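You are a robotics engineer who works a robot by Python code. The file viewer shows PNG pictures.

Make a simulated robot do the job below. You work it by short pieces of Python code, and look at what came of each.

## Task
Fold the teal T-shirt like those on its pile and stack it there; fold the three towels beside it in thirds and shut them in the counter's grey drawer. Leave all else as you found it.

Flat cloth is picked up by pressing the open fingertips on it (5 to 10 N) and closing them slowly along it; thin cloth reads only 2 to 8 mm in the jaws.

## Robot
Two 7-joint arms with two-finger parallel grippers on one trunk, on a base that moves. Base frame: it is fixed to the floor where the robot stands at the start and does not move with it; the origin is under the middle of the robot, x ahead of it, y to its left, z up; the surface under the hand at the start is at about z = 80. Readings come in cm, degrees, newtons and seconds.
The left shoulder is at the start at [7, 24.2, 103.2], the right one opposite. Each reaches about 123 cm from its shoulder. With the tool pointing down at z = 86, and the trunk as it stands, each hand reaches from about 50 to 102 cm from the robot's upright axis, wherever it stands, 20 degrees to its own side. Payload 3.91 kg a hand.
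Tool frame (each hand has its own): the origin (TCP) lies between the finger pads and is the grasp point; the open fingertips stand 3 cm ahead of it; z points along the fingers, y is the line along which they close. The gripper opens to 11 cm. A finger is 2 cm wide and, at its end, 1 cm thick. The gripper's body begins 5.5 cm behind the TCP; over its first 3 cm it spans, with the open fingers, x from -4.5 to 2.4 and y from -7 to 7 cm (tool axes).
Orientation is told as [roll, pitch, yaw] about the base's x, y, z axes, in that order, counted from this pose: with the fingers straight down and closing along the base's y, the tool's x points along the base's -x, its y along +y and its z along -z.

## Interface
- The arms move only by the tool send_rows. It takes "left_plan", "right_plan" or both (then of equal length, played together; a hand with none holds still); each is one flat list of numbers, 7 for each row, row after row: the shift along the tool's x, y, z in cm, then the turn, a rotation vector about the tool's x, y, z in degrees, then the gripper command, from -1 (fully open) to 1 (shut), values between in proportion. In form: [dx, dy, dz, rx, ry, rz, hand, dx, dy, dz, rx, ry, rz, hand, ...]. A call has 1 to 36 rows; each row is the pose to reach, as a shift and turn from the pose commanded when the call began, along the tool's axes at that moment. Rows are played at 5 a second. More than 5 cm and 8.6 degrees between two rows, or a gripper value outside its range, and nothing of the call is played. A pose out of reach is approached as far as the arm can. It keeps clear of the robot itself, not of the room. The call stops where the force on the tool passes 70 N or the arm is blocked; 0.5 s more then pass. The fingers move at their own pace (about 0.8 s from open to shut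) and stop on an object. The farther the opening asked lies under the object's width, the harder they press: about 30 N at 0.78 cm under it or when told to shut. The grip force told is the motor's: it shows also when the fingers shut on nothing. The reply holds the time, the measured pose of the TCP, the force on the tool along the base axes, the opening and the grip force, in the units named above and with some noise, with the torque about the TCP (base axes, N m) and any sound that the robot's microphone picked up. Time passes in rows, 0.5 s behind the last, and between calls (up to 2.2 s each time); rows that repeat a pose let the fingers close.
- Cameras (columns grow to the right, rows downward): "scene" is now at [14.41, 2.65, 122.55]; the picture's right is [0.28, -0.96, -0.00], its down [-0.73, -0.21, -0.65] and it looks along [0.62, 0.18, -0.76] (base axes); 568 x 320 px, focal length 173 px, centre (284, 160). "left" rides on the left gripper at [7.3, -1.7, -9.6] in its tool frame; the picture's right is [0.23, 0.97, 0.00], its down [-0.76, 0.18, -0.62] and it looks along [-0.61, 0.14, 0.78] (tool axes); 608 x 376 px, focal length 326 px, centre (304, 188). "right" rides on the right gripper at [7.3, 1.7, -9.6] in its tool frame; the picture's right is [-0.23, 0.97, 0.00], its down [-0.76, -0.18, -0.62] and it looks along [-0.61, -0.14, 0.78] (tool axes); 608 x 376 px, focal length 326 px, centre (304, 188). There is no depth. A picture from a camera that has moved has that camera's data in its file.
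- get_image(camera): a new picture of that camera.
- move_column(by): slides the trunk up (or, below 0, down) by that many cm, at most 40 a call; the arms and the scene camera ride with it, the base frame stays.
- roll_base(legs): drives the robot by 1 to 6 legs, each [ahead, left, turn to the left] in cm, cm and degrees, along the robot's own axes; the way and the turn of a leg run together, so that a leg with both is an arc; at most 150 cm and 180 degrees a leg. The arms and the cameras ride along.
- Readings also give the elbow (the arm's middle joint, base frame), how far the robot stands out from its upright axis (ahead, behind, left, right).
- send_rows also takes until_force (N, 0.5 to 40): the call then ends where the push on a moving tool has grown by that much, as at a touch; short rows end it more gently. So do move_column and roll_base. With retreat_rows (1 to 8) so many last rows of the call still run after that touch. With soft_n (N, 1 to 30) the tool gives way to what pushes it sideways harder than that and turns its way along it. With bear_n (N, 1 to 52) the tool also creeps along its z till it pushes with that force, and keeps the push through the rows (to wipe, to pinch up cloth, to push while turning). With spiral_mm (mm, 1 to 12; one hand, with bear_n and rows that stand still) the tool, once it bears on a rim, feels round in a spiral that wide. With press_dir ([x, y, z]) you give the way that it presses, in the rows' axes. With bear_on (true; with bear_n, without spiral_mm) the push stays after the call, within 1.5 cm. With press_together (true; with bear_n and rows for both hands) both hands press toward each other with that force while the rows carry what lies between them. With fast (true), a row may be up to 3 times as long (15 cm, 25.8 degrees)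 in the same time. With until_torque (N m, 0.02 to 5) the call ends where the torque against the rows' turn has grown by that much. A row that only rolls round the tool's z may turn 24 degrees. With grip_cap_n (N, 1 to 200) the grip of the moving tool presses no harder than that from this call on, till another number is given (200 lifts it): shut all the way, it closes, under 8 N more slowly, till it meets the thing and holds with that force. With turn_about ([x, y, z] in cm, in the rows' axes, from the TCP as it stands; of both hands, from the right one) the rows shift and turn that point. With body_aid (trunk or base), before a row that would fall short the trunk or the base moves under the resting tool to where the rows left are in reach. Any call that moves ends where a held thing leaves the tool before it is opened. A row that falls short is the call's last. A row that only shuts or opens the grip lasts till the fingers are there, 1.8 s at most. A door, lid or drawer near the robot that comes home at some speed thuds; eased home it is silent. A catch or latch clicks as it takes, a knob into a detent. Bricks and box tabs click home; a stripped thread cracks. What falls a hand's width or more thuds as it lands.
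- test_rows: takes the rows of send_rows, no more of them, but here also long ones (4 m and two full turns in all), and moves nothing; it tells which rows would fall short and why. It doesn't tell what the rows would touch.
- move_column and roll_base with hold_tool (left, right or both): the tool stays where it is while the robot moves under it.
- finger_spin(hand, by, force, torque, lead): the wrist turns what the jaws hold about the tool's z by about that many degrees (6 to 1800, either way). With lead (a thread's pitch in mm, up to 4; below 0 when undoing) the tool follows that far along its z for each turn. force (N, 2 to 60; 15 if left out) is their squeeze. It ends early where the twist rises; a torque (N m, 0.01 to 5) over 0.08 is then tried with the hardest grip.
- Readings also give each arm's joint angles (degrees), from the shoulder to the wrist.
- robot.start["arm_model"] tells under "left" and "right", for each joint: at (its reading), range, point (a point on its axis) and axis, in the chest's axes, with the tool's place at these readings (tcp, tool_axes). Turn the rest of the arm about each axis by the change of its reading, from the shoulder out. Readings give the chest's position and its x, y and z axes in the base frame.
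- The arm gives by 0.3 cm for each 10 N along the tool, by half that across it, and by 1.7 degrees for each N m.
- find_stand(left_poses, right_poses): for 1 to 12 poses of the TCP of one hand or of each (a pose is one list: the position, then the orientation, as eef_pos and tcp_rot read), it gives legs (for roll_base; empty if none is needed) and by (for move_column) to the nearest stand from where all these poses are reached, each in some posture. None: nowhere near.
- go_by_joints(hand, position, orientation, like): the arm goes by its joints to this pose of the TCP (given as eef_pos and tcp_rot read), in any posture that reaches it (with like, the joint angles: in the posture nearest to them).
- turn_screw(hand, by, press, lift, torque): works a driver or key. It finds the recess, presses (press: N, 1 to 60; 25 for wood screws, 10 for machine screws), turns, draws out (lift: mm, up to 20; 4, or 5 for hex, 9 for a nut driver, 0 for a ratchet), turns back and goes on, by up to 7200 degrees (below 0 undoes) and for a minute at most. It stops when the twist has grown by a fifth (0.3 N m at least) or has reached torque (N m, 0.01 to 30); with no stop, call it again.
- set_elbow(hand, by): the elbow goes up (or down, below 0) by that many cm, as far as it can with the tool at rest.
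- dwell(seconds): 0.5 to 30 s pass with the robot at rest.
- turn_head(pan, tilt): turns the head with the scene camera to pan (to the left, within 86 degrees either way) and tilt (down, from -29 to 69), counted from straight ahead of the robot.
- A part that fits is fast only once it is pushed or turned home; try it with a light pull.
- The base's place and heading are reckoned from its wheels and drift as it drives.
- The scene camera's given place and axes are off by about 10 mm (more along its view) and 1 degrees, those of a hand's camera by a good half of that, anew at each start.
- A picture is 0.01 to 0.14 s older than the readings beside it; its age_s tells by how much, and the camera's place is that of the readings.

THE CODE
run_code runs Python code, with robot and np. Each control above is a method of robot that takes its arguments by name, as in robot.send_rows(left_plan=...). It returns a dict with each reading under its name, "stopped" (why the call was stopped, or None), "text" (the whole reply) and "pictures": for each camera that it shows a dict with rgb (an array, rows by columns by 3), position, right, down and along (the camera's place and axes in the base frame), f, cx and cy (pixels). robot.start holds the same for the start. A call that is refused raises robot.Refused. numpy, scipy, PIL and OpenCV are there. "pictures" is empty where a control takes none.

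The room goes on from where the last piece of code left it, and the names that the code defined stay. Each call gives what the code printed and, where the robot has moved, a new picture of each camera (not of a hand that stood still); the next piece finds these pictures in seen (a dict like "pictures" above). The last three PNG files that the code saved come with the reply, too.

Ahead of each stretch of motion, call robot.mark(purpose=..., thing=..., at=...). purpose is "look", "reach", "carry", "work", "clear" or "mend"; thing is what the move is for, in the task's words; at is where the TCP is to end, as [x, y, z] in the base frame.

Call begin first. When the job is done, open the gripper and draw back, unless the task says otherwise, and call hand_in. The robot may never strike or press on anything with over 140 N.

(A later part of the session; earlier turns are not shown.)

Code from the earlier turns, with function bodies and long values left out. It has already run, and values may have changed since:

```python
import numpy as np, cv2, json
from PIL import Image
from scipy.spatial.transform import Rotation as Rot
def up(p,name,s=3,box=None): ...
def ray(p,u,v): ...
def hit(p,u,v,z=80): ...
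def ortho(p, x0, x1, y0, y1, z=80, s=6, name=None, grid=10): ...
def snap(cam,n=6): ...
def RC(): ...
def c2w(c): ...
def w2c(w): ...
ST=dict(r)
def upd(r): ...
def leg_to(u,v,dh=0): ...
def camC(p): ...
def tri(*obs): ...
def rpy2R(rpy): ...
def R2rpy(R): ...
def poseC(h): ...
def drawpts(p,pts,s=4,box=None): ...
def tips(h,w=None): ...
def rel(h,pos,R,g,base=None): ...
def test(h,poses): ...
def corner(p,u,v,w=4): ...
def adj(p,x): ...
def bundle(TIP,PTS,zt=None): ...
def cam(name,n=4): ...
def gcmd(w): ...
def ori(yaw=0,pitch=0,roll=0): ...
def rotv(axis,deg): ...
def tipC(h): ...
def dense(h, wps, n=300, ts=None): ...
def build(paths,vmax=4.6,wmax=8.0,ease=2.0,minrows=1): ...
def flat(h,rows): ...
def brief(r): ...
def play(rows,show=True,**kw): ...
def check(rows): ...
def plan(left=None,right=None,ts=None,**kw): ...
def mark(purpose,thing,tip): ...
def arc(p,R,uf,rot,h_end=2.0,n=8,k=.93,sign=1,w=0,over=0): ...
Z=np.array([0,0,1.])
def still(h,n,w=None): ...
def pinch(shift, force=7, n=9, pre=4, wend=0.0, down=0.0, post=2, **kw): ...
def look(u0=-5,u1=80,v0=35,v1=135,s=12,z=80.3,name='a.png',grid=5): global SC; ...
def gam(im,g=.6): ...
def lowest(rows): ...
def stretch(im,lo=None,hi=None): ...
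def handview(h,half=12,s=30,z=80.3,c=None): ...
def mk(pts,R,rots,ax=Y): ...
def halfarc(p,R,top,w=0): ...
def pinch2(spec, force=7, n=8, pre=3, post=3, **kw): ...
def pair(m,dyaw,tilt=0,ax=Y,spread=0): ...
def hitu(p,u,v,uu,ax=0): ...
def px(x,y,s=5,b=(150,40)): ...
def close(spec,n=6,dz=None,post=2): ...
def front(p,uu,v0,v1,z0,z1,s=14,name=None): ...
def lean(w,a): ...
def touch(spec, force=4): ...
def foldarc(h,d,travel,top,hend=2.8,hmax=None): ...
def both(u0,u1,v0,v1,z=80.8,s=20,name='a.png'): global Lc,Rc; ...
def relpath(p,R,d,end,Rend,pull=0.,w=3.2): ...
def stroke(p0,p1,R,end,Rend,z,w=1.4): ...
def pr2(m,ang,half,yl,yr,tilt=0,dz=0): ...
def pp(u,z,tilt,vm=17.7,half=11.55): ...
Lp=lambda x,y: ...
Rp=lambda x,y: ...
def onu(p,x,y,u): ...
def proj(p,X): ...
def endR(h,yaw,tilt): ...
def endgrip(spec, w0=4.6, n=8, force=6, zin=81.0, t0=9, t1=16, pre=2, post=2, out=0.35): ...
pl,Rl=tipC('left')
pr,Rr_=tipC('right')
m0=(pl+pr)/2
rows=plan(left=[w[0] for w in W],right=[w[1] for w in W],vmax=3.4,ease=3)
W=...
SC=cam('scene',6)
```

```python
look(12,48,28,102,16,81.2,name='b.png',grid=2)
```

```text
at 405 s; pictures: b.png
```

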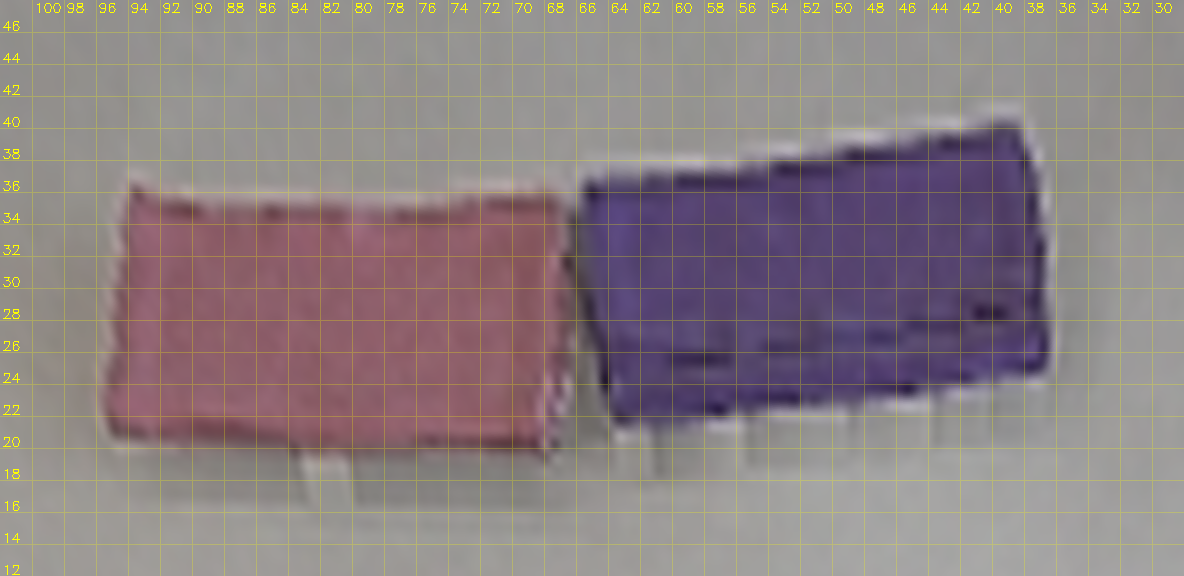

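```python
def endrelease(w1=4.4,up_=.35,t1=9,n=3):
    rows={}
    for h in('left','right'):
        sg=1 if h=='left' else -1
        p,R=tipC(h); w0=ST[h+'_gripper_width']; Pi=p-sg*R[:,1]*w0/2
        rs=[]
        for i in range(1,n+1):
            k=i/n; w=w0+(w1-w0)*k; Rk=Rot.from_rotvec(R[:,0]*0).as_matrix()@rotv(np.cross(Z,R[:,1]*sg)/np.linalg.norm(np.cross(Z,R[:,1])),-(16-t1)*k)@R
            rs.append((Pi+up_*k*Z+sg*Rk[:,1]*w/2,Rk,w))
        rows[h]=rs
    return rows
def hoverpose(h,pe,yaw,w0=4.6,z=83.8,out=.35):
    sg=1 if h=='left' else -1; o=rotv(Z,yaw)@np.array([0,sg,0.])
    return (np.r_[pe,z]-o*(w0/2-out),endR(h,yaw,9),w0)
rel_=endrelease()
print({h:(v[-1][0].round(2),R2rpy(v[-1][1]).round(1)) for h,v in rel_.items()})
HL=hoverpose('left',[29.3,65.2],7); HR=hoverpose('right',[32.4,37.0],5)
def way(h,H,mid):
    a=rel_[h][-1]
    return [a,(a[0]+[0,0,3],a[1],4.5),(a[0]+[1.5,1,14],a[1],4.6),(np.array([-2,a[0][1]+(H[0][1]-a[0][1])*.3,85.3]),a[1],4.6),(np.array([15,a[0][1]+(H[0][1]-a[0][1])*.72,87.]),H[1],4.6),H]
rows=plan(left=way('left',HL,0),right=way('right',HR,0),ts=[.6,1.6,4,7,11,15],ease=3,vmax=4.6)
# the opening rows first, then the way out
k={h:max(i for i,a in enumerate(v) if a[0][2]<rel_[h][-1][0][2]+.8) if v[0][0][2]<rel_[h][-1][0][2]+.8 else -1 for h,v in rows.items()}; k=max(k.values())
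rows={h:rel_[h]+[rel_[h][-1]]+v[k+1:] for h,v in rows.items()}
print([tuple(a[0].round(1).tolist())+(round(float(a[2]),1),) for a in rows['right']]); ok=check(rows)
```

```text
{'left': (array([-12.86,  44.73,  65.67]), array([-9.3,  0.4,  1.6])), 'right': (array([-12.08,  20.08,  65.73]), array([ 9.1, -0.2,  1. ]))}
[(-12.1, 21.2, 65.6, 2.1), (-12.1, 20.7, 65.6, 3.3), (-12.1, 20.1, 65.7, 4.4), (-12.1, 20.1, 65.7, 4.4), (-12.1, 20.1, 69.5, 4.5), (-11.7, 20.3, 73.9, 4.5), (-11.0, 20.8, 78.1, 4.6), (-9.2, 21.9, 81.7, 4.6), (-6.1, 23.6, 83.8, 4.6), (-2.7, 25.4, 85.1, 4.6), (1.0, 27.3, 85.9, 4.6), (4.8, 29.2, 86.4, 4.6), (8.7, 31.0, 86.7, 4.6), (12.7, 32.8, 87.0, 4.6), (16.7, 34.3, 87.0, 4.6), (20.8, 35.7, 86.6, 4.6), (24.9, 37.0, 85.8, 4.6), (28.4, 38.0, 84.9, 4.6), (30.9, 38.6, 84.2, 4.6), (32.2, 38.9, 83.8, 4.6)]
20 rows: every row is in reach
at 405 s; pictures: scene
```

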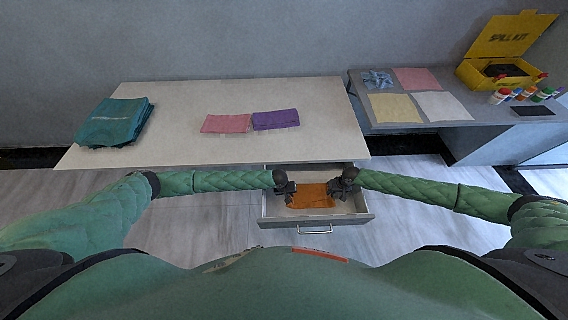

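```python
rows={h:v[:4]+[(v[3][0]+1.2*Z,v[3][1],4.45)]+v[4:] for h,v in rows.items()}
mark('clear','orange towel',rows['right'][7][0])
r=play({h:v[:8] for h,v in rows.items()}); rest={h:v[8:] for h,v in rows.items()}
look(-28,2,8,58,20,65.8,name='b.png')
```

```text
t=407.4 stopped=None
 left tip [-11.8   45.42  77.93] rpy [-9.  0.  2.] F [0.1 0.3 0. ] w 4.40 gf 0 q [ 48  34 -90 116  49 -76  87]
 right tip [-11.09  20.81  78.09] rpy [ 9. -0.  1.] F [0.2 0.3 0.3] w 4.38 gf 0 q [ 37  61 -76 121  56 -67  59]
 left joints allow a turn about the tool's z of: [300.0, -150.0] | right joints allow a turn about the tool's z of: [120.0, -240.0]
at 407 s; pictures: scene, right, left, b.png
```

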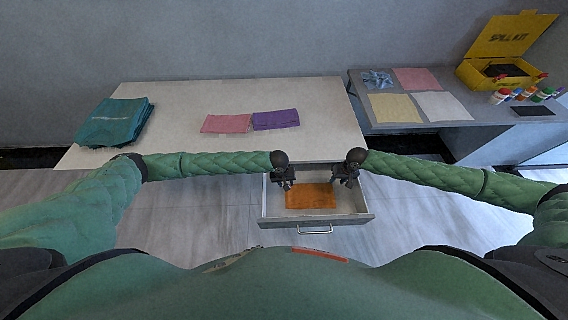

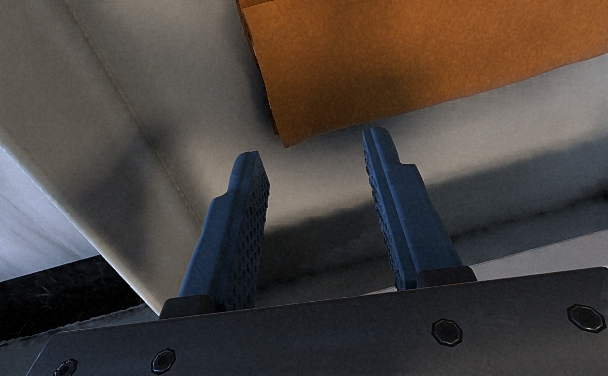

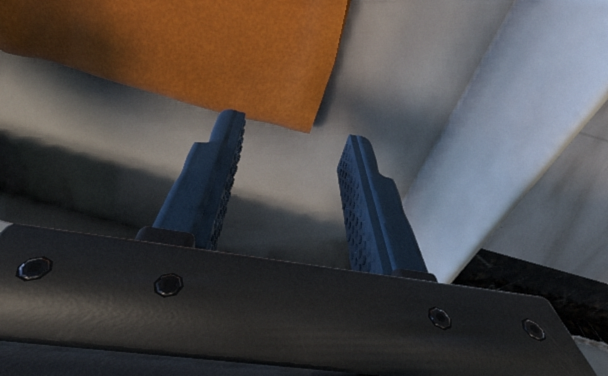

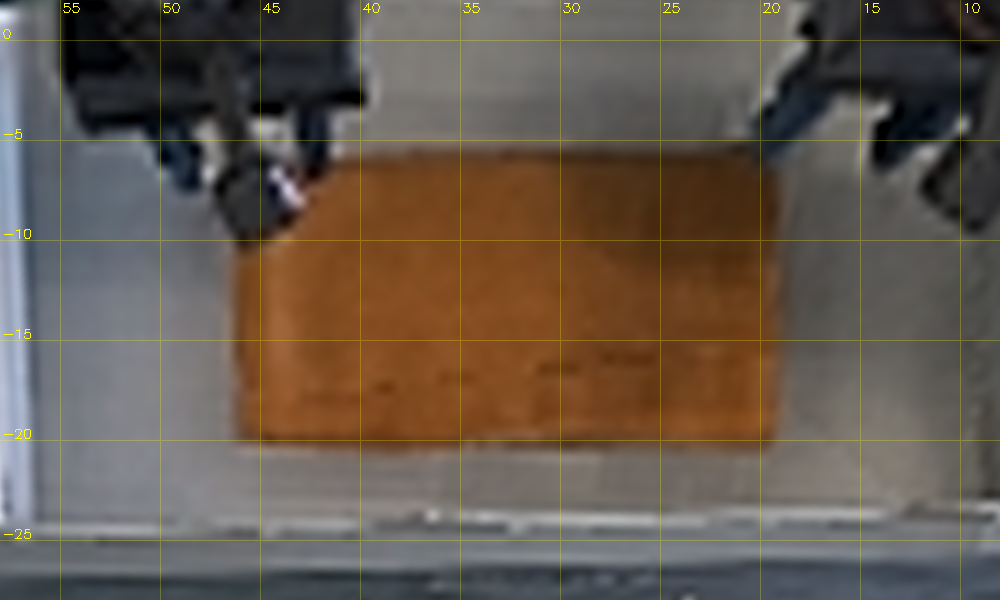

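```python
mark('reach','purple towel',rest['right'][-1][0])
r=play(rest)
Lc=cam('left');Rc=cam('right')
Image.fromarray(gam(np.hstack([ortho(Lc,20,42,54,74,81.0,28,None,1),ortho(Rc,20,42,29,49,81.0,28,None,1)]),.8)).save('a.png')
```

```text
t=411.1 stopped=None
 left tip [29.64 63.24 83.71] rpy [-9. -0.  7.] F [0.2 0.3 0.1] w 4.72 gf 0 q [ 63  31 -79  71  75 -72  46]
 right tip [32.25 39.06 83.65] rpy [ 9. -0.  5.] F [0.1 0.  0.4] w 4.68 gf 0 q [ 61  20 -72  62  70 -78  32]
 left joints allow a turn about the tool's z of: [210.0, -130.0] | right joints allow a turn about the tool's z of: [170.0, -200.0]
at 411 s; pictures: scene, right, left, a.png
```

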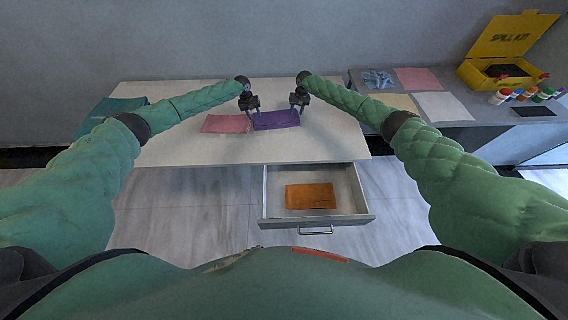

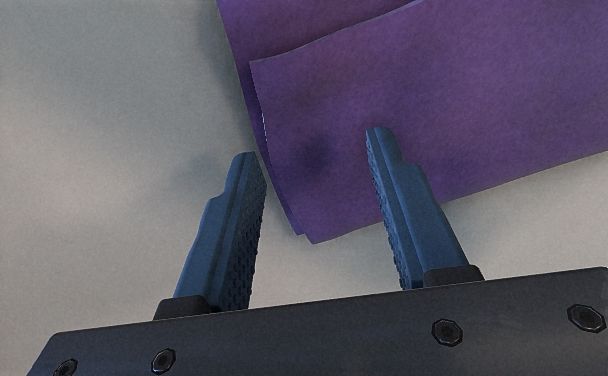

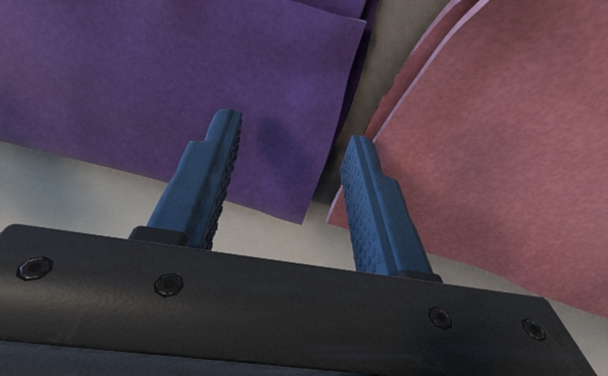

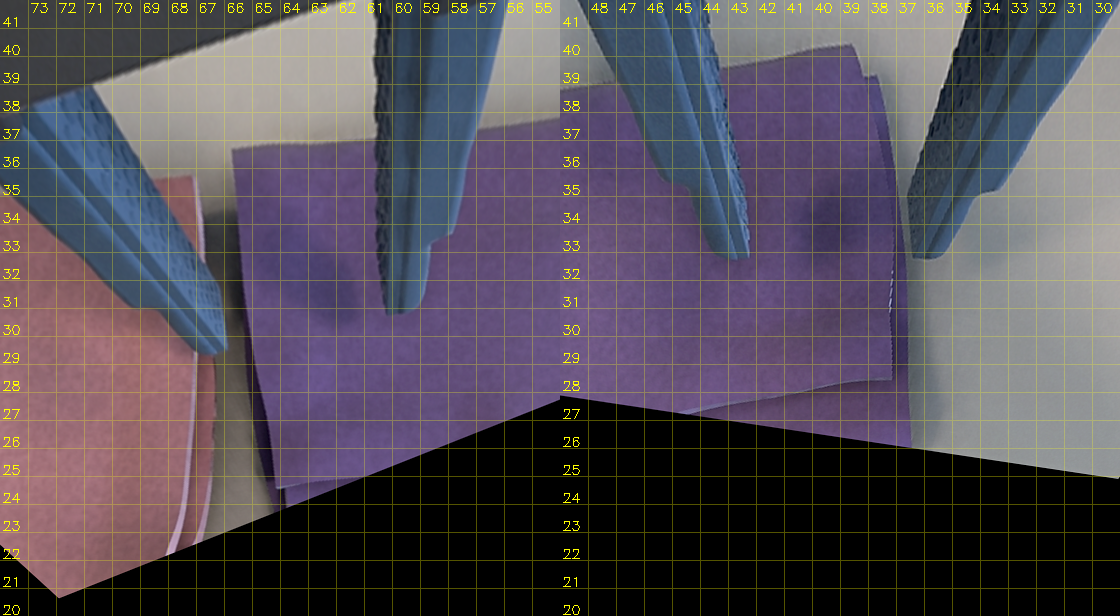

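```python
rows=endgrip({'right':([32.4,36.75],5)},post=1)
o7=rotv(Z,7)@np.array([0,-1.,0]); a=rows['right'][-1]
rows['right']+=[(a[0]+o7*d_,a[1],0) for d_ in (.4,1.1,1.8,2.2)]
assert check(rows)
mark('reach','purple towel',rows['right'][-1][0])
r=play(rows,bear_n=5.5)
Lc=cam('left')
Image.fromarray(gam(ortho(Lc,20,42,52,72,81.0,28,None,1),.8)).save('a.png')
```

```text
16 rows: every row is in reach
t=414.7 stopped=None
 left tip [29.58 63.27 83.78] rpy [-9.  0.  7.] F [ 0.1  0.5 -0.2] w 4.72 gf 0 q [ 63  31 -79  71  75 -72  46]
 right tip [32.36 38.24 80.93] rpy [16. -0.  5.] F [ 0.5  2.7 10. ] w 0.78 gf 29 q [ 57  20 -68  59  74 -74  26]
 right joints allow a turn about the tool's z of: [150.0, -190.0]
at 415 s; pictures: scene, right, a.png
```

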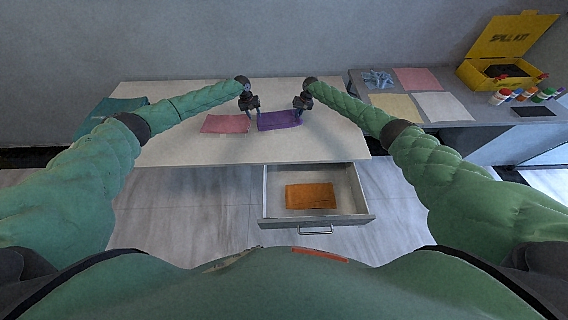

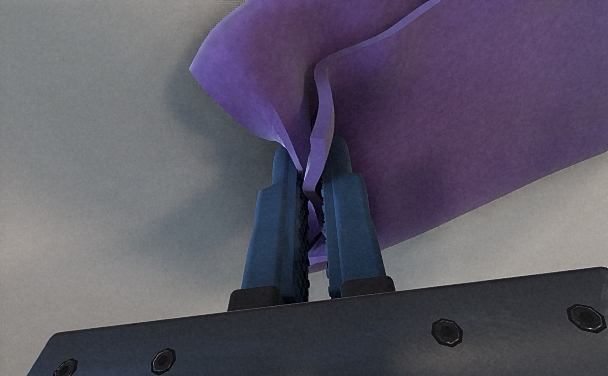

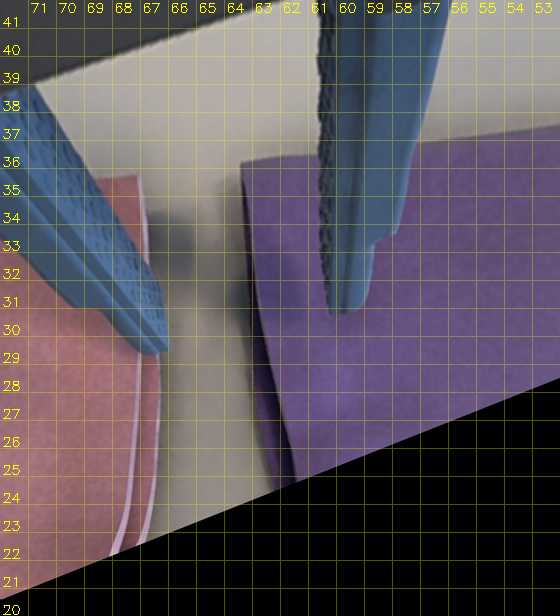

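```python
rows=endgrip({'left':([29.0,63.05],7)},w0=4.8,out=.25)
assert check(rows)
mark('reach','purple towel',rows['left'][-1][0])
r=play(rows,bear_n=6)
if ST['left_gripper_width']>.6:
    pl,Rl=tipC('left'); pr,Rr_=tipC('right'); m0=(pl+pr)/2
    ang0=np.degrees(np.arctan2(-(pl-pr)[0],(pl-pr)[1])); print('angle',ang0,np.linalg.norm(pl-pr))
    W=[pair(m0+[0,0,2.5],0,spread=.2),pair(m0+[-3,-1.5,7],-1,spread=.4),pair(m0+[-10,-5,9],-2,spread=.5)]
    rows=plan(left=[w[0] for w in W],right=[w[1] for w in W],vmax=2.6,ease=3)
    assert check(rows)
    mark('carry','purple towel',rows['right'][-1][0])
    r=play(rows)
    SC=cam('scene',6); up(SC,'a.png',12,(245,85,325,150))
```

```text
13 rows: every row is in reach
t=417.6 stopped=None
 left tip [29.49 59.17 81.06] rpy [-16.   0.   7.] F [-0.5 -1.5  7. ] w 0.92 gf 28 q [ 59  28 -76  68  77 -68  43]
 right tip [32.33 38.15 80.93] rpy [16.  0.  5.] F [-0.8  2.7 11.1] w 0.78 gf 29 q [ 57  20 -68  58  74 -74  26]
 left joints allow a turn about the tool's z of: [210.0, -130.0]
angle 7.707358288734336 21.212642398635772
10 rows: every row is in reach
t=419.9 stopped=None
 left tip [19.81 54.36 89.68] rpy [-16.  -0.   5.] F [ 0.7 -3.1 -0.4] w 0.84 gf 26 q [ 60  34 -76  91  74 -73  58]
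 right tip [21.98 32.9  89.65] rpy [16. -0.  3.] F [0.3 3.6 0.1] w 0.72 gf 27 q [ 55  35 -65  86  74 -79  40]
 left joints allow a turn about the tool's z of: [230.0, -120.0] | right joints allow a turn about the tool's z of: [170.0, -210.0]
at 420 s; pictures: scene, right, left, a.png
```

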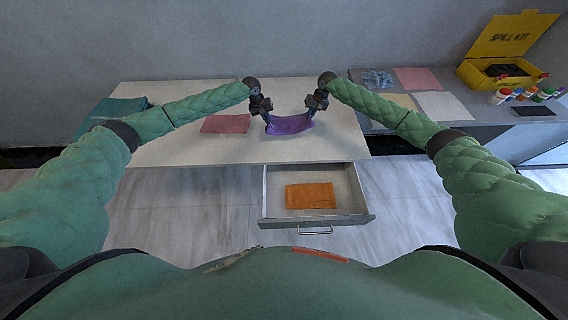

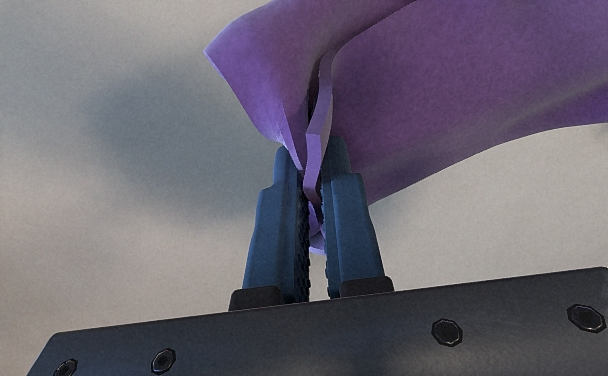

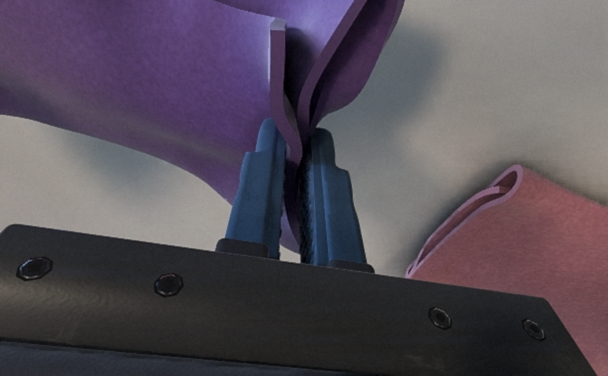

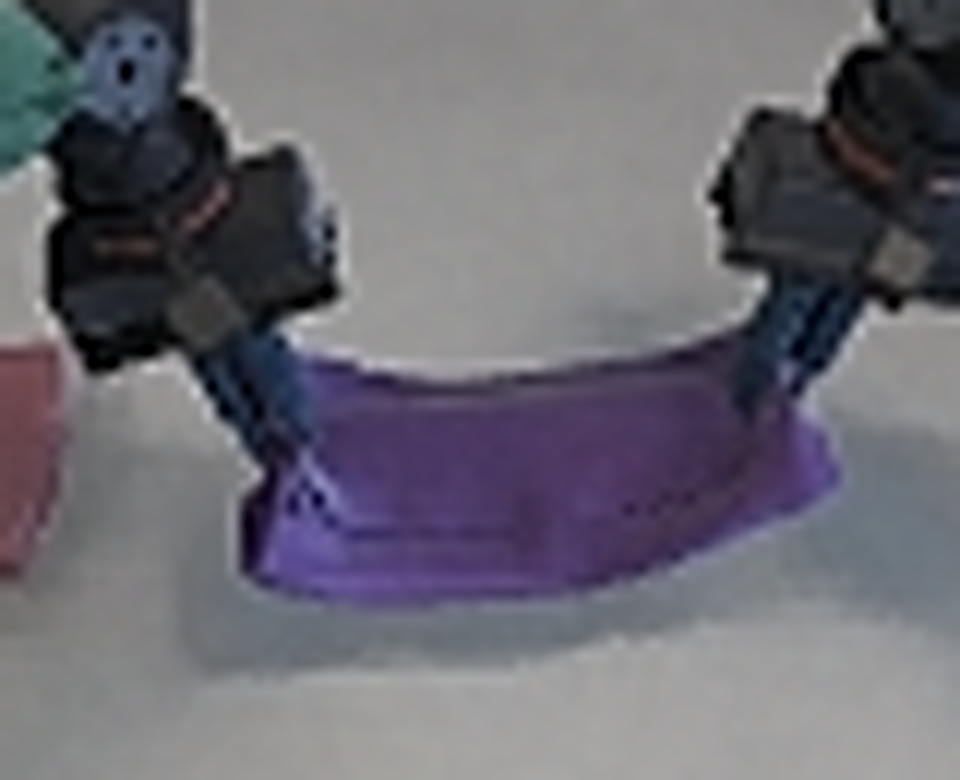

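```python
W=[pair([6,38,88.7],-4.2,spread=.4),pair([-8,33.3,86],-6.2,spread=.3),pair([-12,32.6,79.5],-6.7,spread=.3),pair([-12.5,32.5,71.5],-6.7,spread=.25)]
rows=plan(left=[w[0] for w in W],right=[w[1] for w in W],vmax=3.4,ease=3)
assert check(rows); print(len(rows['left']))
mark('carry','purple towel',[-12.3,22,67.3])
r=play(rows)
SC=cam('scene',6); up(SC,'b.png',8,(255,145,385,240))
W=[pair([-12.5,32.5,z],-6.7,spread=sp) for z,sp in [(70.6,.2),(69.7,.15),(68.9,.1),(68.2,.05),(67.7,0),(67.3,0),(67.0,0)]]
r=play({'left':[w[0] for w in W],'right':[w[1] for w in W]},until_force=3)
look(-28,2,8,58,20,67.3,name='a.png')
```

```text
18 rows: every row is in reach
18
t=424.2 stopped=None
 left tip [-12.79  43.3   71.54] rpy [-16.   0.   0.] F [ 0.1 -3.3 -0.3] w 0.84 gf 27 q [ 42  33 -90 111  45 -65  81]
 right tip [-12.45  21.71  71.65] rpy [16.  0. -1.] F [0.3 4.  0.2] w 0.72 gf 27 q [ 28  60 -72 115  56 -57  55]
 left joints allow a turn about the tool's z of: [300.0, -150.0] | right joints allow a turn about the tool's z of: [180.0, -240.0]
t=427.1 stopped=None
 left tip [-12.74  43.19  67.08] rpy [-16.   0.  -0.] F [ 0.5 -2.1  1.6] w 0.84 gf 25 q [ 40  32 -91 106  44 -62  79]
 right tip [-12.33  21.77  67.02] rpy [16.  0. -2.] F [-0.3  2.3  2.3] w 0.72 gf 27 q [ 26  57 -72 110  55 -54  53]
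 left joints allow a turn about the tool's z of: [300.0, -150.0] | right joints allow a turn about the tool's z of: [180.0, -260.0]
at 427 s; pictures: scene, right, left, b.png, a.png
```

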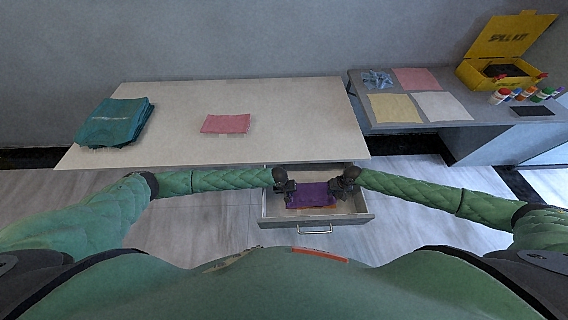

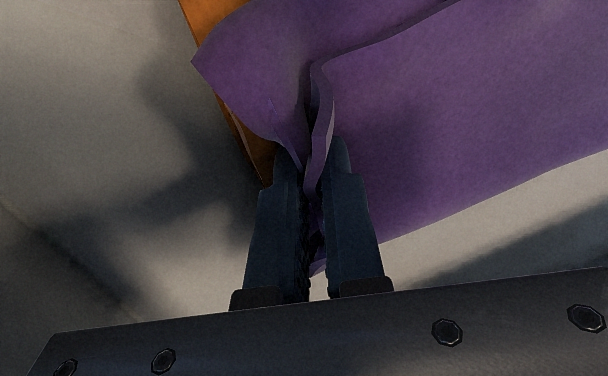

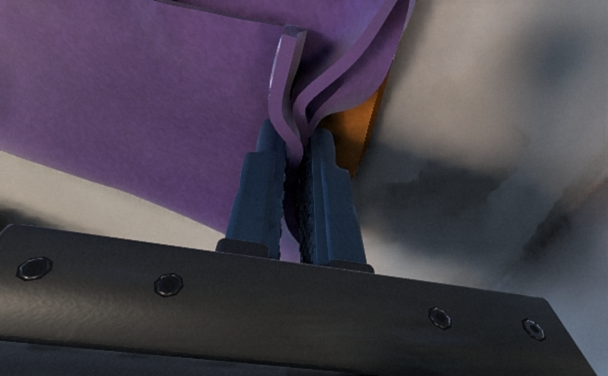

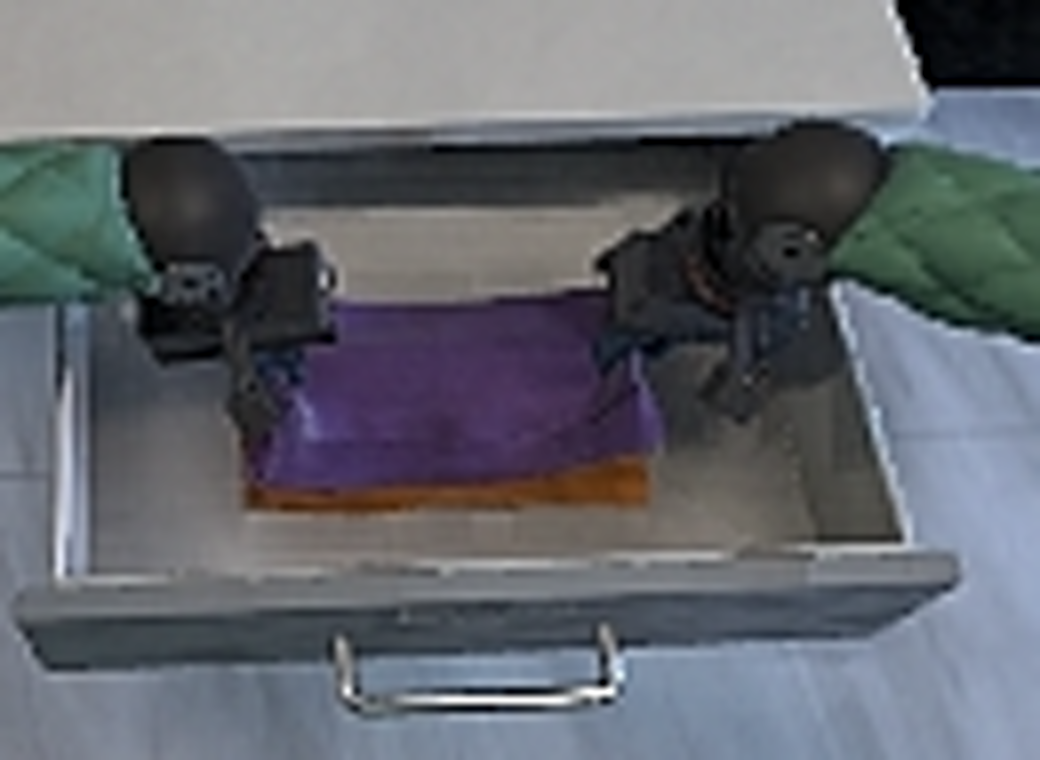

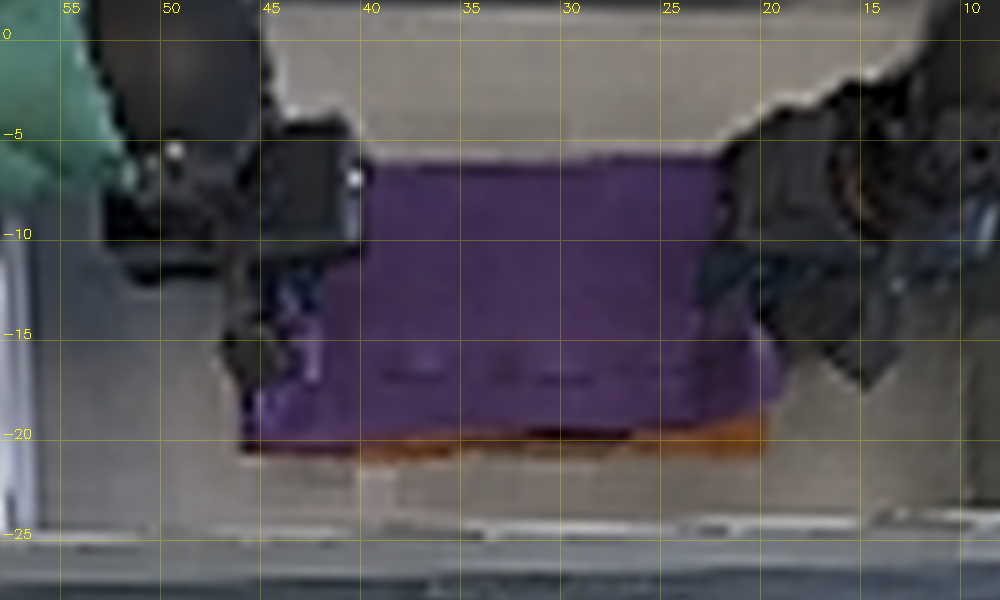

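```python
rel_=endrelease(up_=.8)
HL=hoverpose('left',[28.2,94.8],-4); HR=hoverpose('right',[27.7,66.5],0)
def way2(h,H):
    a=rel_[h][-1]; dv=H[0][1]-a[0][1]
    return [a,(a[0]+[0,0,3],a[1],4.5),(np.array([a[0][0]+1.2,a[0][1]+.8,79.]),a[1],4.6),(np.array([-3,a[0][1]+dv*.3,85.3]),a[1],4.6),(np.array([15,a[0][1]+dv*.74,87.]),H[1],4.6),H]
rows=plan(left=way2('left',HL),right=way2('right',HR),ts=[.6,1.6,3.6,7.5,13.5,18],ease=3,vmax=4.6)
k=max(max([i for i,a in enumerate(v) if a[0][2]<rel_[h][-1][0][2]+2.0]+[-1]) for h,v in rows.items())
rows={h:rel_[h]+[rel_[h][-1],(rel_[h][-1][0]+1.2*Z,rel_[h][-1][1],4.45)]+v[k+1:] for h,v in rows.items()}
print([tuple(a[0].round(1).tolist())+(round(float(a[2]),1),) for a in rows['left']]); ok=check(rows)
g=endgrip({'left':([28.2,94.8],-4),'right':([27.7,66.5],0)})
ok2=check({h:rows[h]+g[h][1:-2] for h in rows})
```

```text
[(-12.7, 43.8, 67.2, 2.0), (-12.7, 44.4, 67.4, 3.2), (-12.7, 45.0, 67.7, 4.4), (-12.7, 45.0, 67.7, 4.4), (-12.7, 45.0, 68.9, 4.5), (-12.7, 45.0, 71.3, 4.5), (-12.3, 45.2, 75.5, 4.6), (-11.3, 46.0, 79.6, 4.6), (-9.4, 48.9, 82.0, 4.6), (-7.4, 52.3, 83.5, 4.6), (-5.2, 55.9, 84.6, 4.6), (-2.9, 59.4, 85.3, 4.6), (-0.4, 62.8, 85.8, 4.6), (2.3, 66.1, 86.2, 4.6), (5.0, 69.4, 86.5, 4.6), (7.8, 72.6, 86.7, 4.6), (10.6, 75.7, 86.9, 4.6), (13.5, 78.8, 87.0, 4.6), (16.5, 81.9, 86.9, 4.6), (19.5, 84.9, 86.5, 4.6), (22.5, 87.9, 85.8, 4.6), (25.2, 90.3, 84.9, 4.6), (27.0, 92.0, 84.2, 4.6), (28.1, 92.9, 83.8, 4.6)]
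24 rows: every row is in reach
34 rows: every row is in reach
at 427 s; pictures: scene
```

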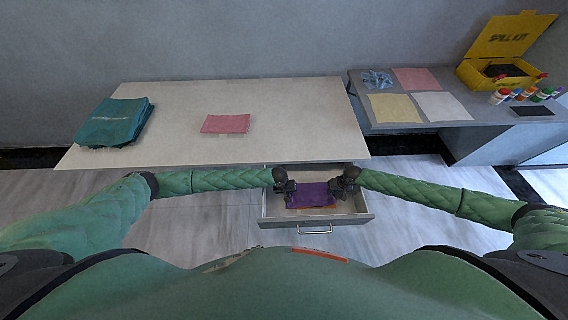

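```python
mark('clear','purple towel',rows['right'][7][0])
r=play({h:v[:8] for h,v in rows.items()}); rest={h:v[8:] for h,v in rows.items()}
look(-28,2,8,58,20,67.6,name='b.png')
```

```text
t=429.7 stopped=None
 left tip [-11.31  46.22  79.47] rpy [-9. -0. -0.] F [0.2 0.4 0.2] w 4.42 gf 0 q [ 48  35 -89 117  50 -77  84]
 right tip [-10.92  21.28  79.59] rpy [ 9.  0. -2.] F [0.1 0.  0.3] w 4.42 gf 0 q [ 33  61 -70 122  56 -70  61]
 left joints allow a turn about the tool's z of: [290.0, -150.0] | right joints allow a turn about the tool's z of: [180.0, -240.0]
at 430 s; pictures: scene, right, left, b.png
```

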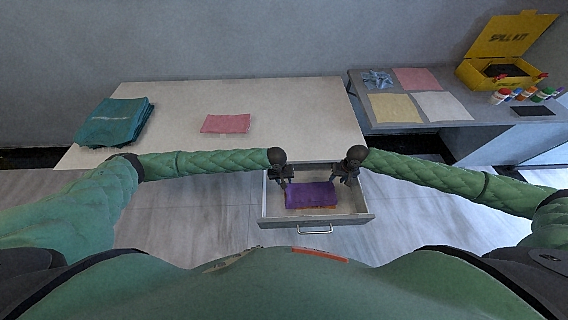

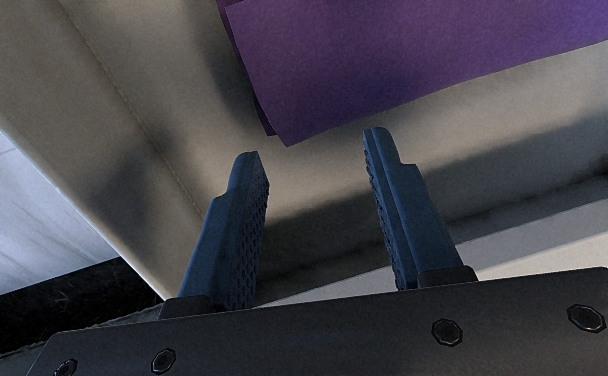

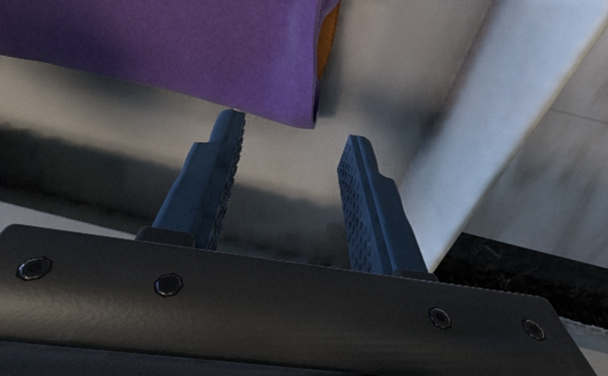

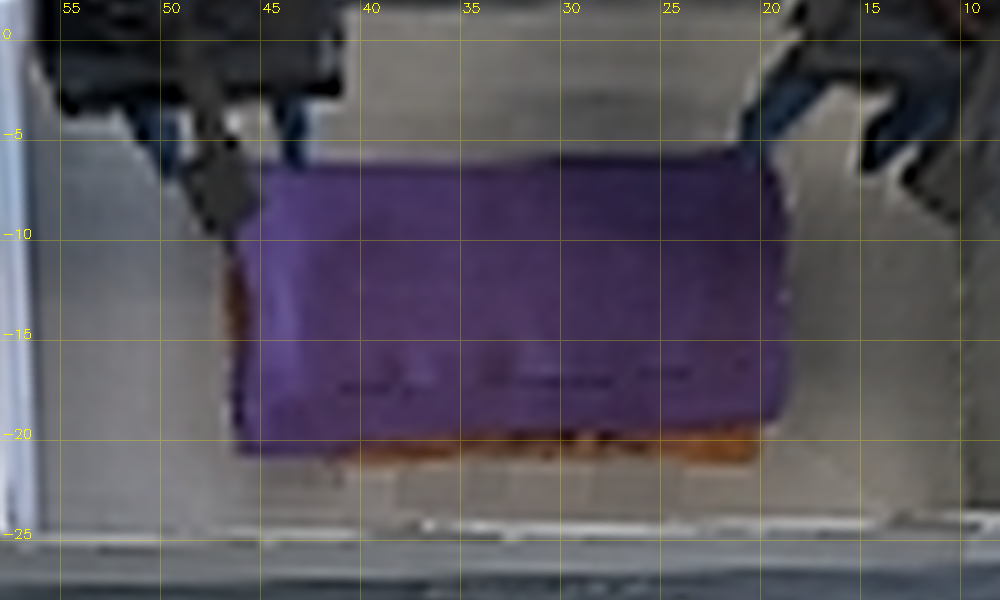

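```python
mark('reach','pink towel',rest['right'][-1][0])
r=play(rest)
Lc=cam('left');Rc=cam('right')
Image.fromarray(gam(np.hstack([ortho(Lc,18,40,83,103,81.0,28,None,1),ortho(Rc,18,40,59,79,81.0,28,None,1)]),.8)).save('a.png')
look(-28,2,8,58,20,67.6,name='b.png')
```

```text
t=434.1 stopped=None
 left tip [27.93 92.96 83.89] rpy [-9. -0. -4.] F [ 0.3  0.3 -0.1] w 4.42 gf 0 q [ 62  47 -77  67  84 -72  13]
 right tip [27.66 68.47 83.48] rpy [9. 0. 0.] F [-0.2  0.5  0.3] w 4.42 gf 0 q [ 60  -3 -71  51  60 -78  49]
 left joints allow a turn about the tool's z of: [180.0, -160.0] | right joints allow a turn about the tool's z of: [130.0, -220.0]
at 434 s; pictures: scene, right, left, a.png, b.png
```

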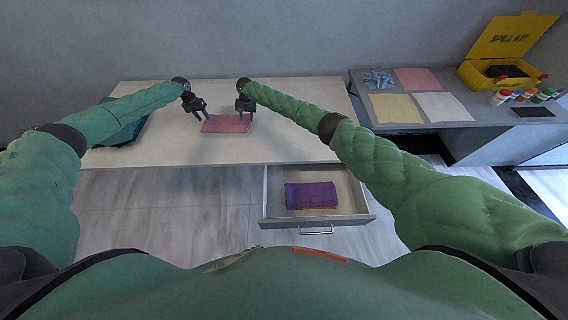

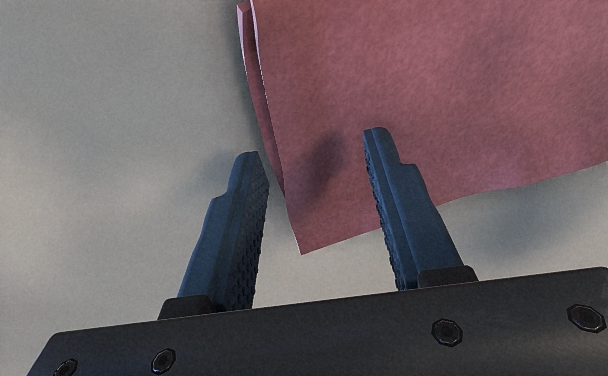

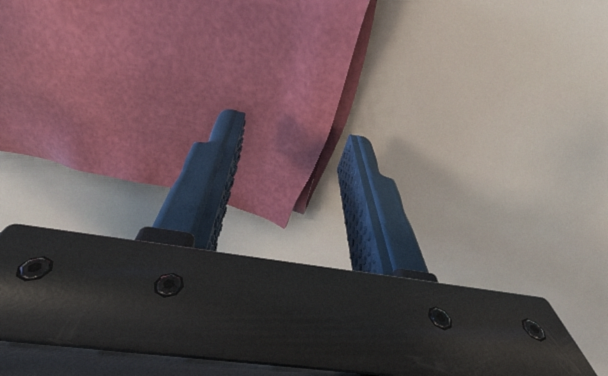

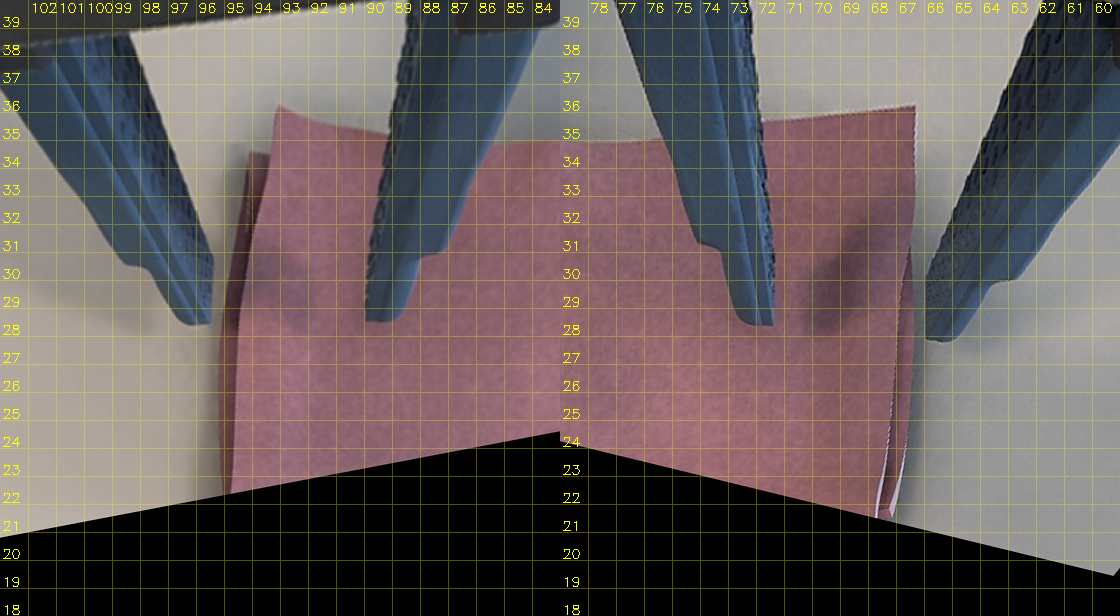

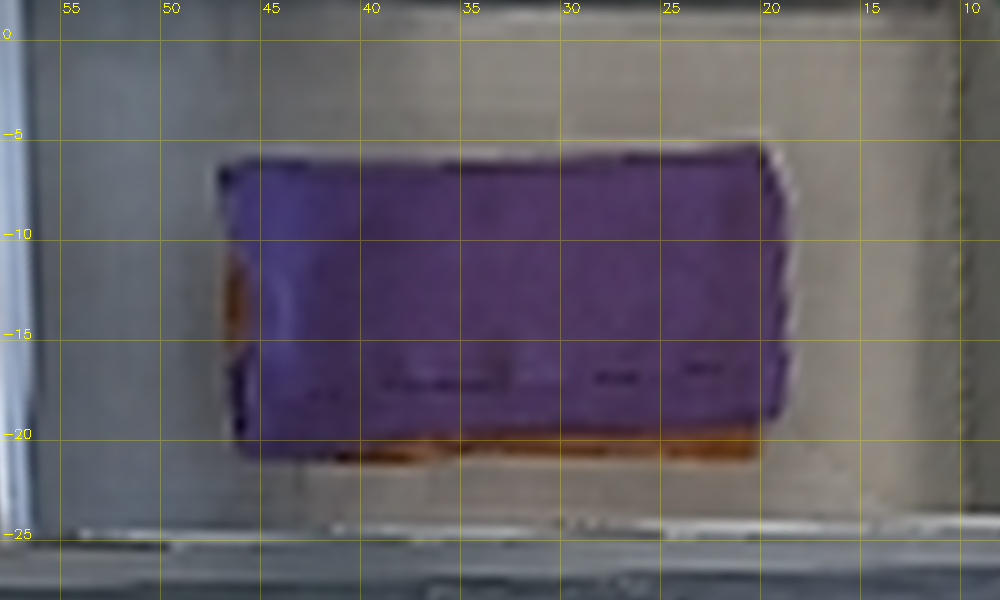

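```python
rows=endgrip({'left':([27.9,95.1],-4),'right':([27.7,66.35],-2)},w0=4.8,out=.25)
assert check(rows)
mark('reach','pink towel',rows['right'][-1][0])
r=play(rows,bear_n=6)
if min(ST['left_gripper_width'],ST['right_gripper_width'])>.6:
    pl,Rl=tipC('left'); pr,Rr_=tipC('right'); m0=(pl+pr)/2
    ang0=np.degrees(np.arctan2(-(pl-pr)[0],(pl-pr)[1])); print('angle',ang0,np.linalg.norm(pl-pr))
    W=[pair(m0+[0,0,2.5],0,spread=.1),pair(m0+[-2.5,-3,7],0,spread=.25),pair(m0+[-8,-11,9],.5,spread=.3)]
    rows=plan(left=[w[0] for w in W],right=[w[1] for w in W],vmax=2.8,ease=3)
    assert check(rows)
    mark('carry','pink towel',rows['right'][-1][0])
    r=play(rows)
    SC=cam('scene',6); up(SC,'a.png',12,(195,85,275,150))
```

```text
13 rows: every row is in reach
t=436.9 stopped=None
 left tip [27.7  91.42 80.84] rpy [-16.  -0.  -4.] F [0.3 0.6 6.2] w 0.92 gf 30 q [ 58  45 -73  62  90 -71   7]
 right tip [27.86 70.12 80.73] rpy [16. -0. -2.] F [-0.3 -0.4  6.2] w 0.92 gf 30 q [ 57  -4 -67  48  61 -72  46]
 left joints allow a turn about the tool's z of: [170.0, -160.0] | right joints allow a turn about the tool's z of: [130.0, -220.0]
angle 0.4281574939761366 21.305078952261727
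10 rows: every row is in reach
t=439.4 stopped=None
 left tip [19.57 80.45 89.54] rpy [-16.   0.  -4.] F [ 0.4 -1.6 -0.4] w 0.84 gf 28 q [ 59  52 -74  88  86 -73  28]
 right tip [19.95 58.97 89.61] rpy [16. -0. -1.] F [ 0.4  2.4 -0.1] w 0.90 gf 30 q [ 54  14 -65  81  61 -82  58]
 left joints allow a turn about the tool's z of: [200.0, -140.0] | right joints allow a turn about the tool's z of: [140.0, -230.0]
at 439 s; pictures: scene, right, left, a.png
```

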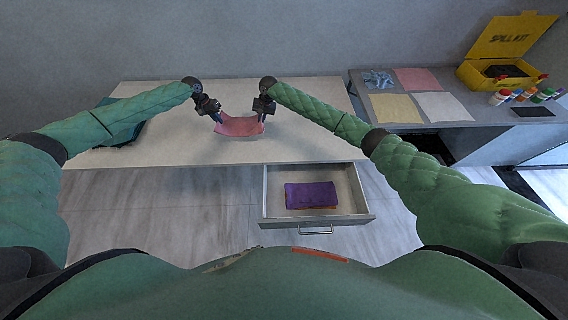

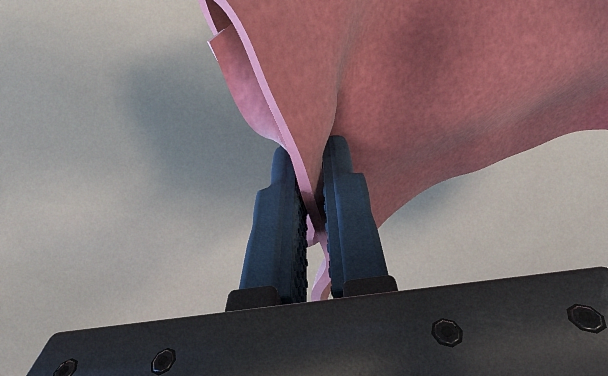

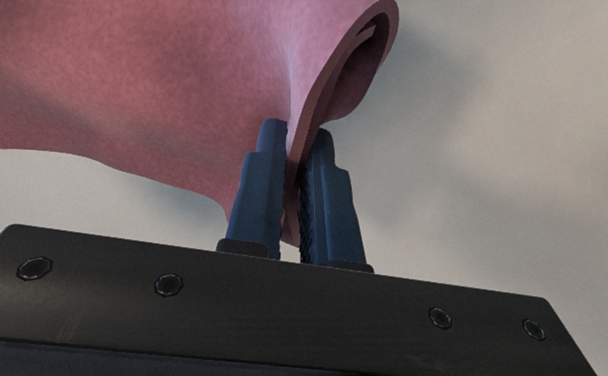

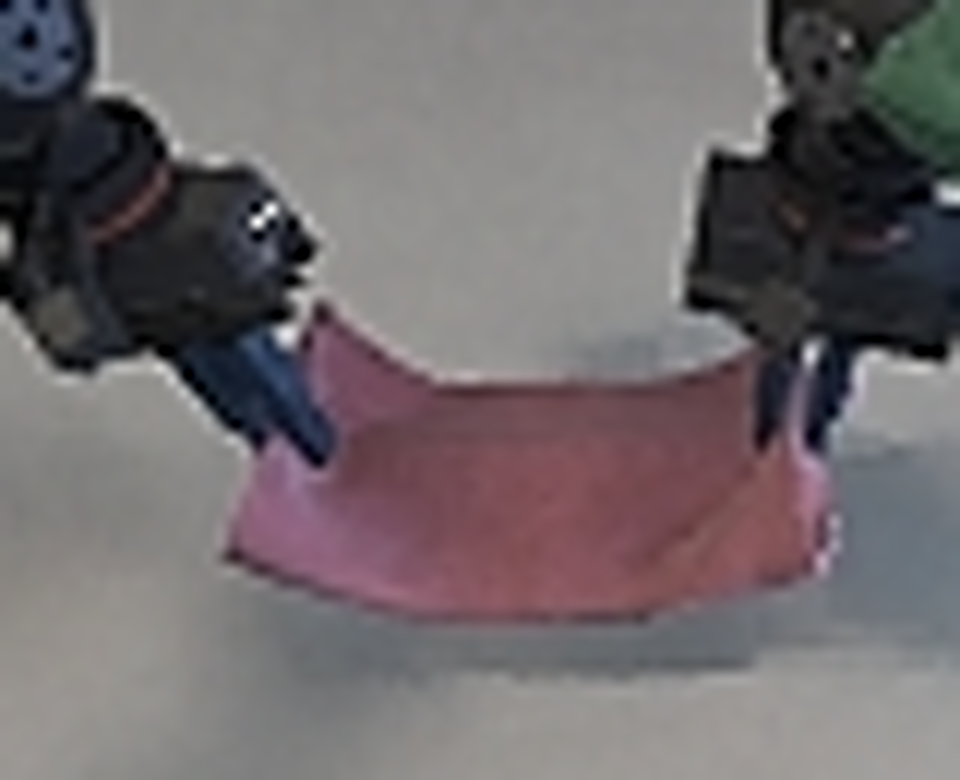

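```python
W=[pair([5,49,88.7],1,spread=.3),pair([-8,35.5,86.2],1.3,spread=.3),pair([-12,32.8,80],1.4,spread=.3),pair([-12.5,32.6,73.5],1.4,spread=.3)]
rows=plan(left=[w[0] for w in W],right=[w[1] for w in W],vmax=3.4,ease=3)
assert check(rows); print(len(rows['left']))
mark('carry','pink towel',[-12.3,22,69])
r=play(rows)
W=[pair([-12.5,32.6,z],1.4,spread=sp) for z,sp in [(72.6,.25),(71.7,.2),(70.9,.15),(70.1,.1),(69.5,.05),(69.1,0),(68.8,0)]]
r=play({'left':[w[0] for w in W],'right':[w[1] for w in W]},until_force=3)
look(-28,2,8,58,20,69.3,name='a.png')
```

```text
21 rows: every row is in reach
21
t=444.0 stopped=None
 left tip [-12.74  43.19  73.26] rpy [-16.  -0.  -3.] F [ 0.1 -1.9 -0.2] w 0.84 gf 28 q [ 43  33 -88 112  46 -67  78]
 right tip [-12.21  21.64  73.57] rpy [16.  0. -0.] F [0.1 2.5 0.2] w 0.90 gf 30 q [ 24  59 -65 117  57 -61  52]
 left joints allow a turn about the tool's z of: [300.0, -150.0] | right joints allow a turn about the tool's z of: [180.0, -250.0]
t=447.4 stopped=None
 left tip [-12.84  43.43  68.71] rpy [-16.  -0.  -3.] F [ 0.5 -0.7  0.7] w 0.84 gf 27 q [ 41  32 -90 108  45 -64  77]
 right tip [-12.19  22.07  68.76] rpy [16.  0. -0.] F [0.3 0.7 0.6] w 0.90 gf 30 q [ 23  57 -67 112  55 -58  51]
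 left joints allow a turn about the tool's z of: [300.0, -150.0] | right joints allow a turn about the tool's z of: [180.0, -260.0]
at 447 s; pictures: scene, right, left, a.png
```

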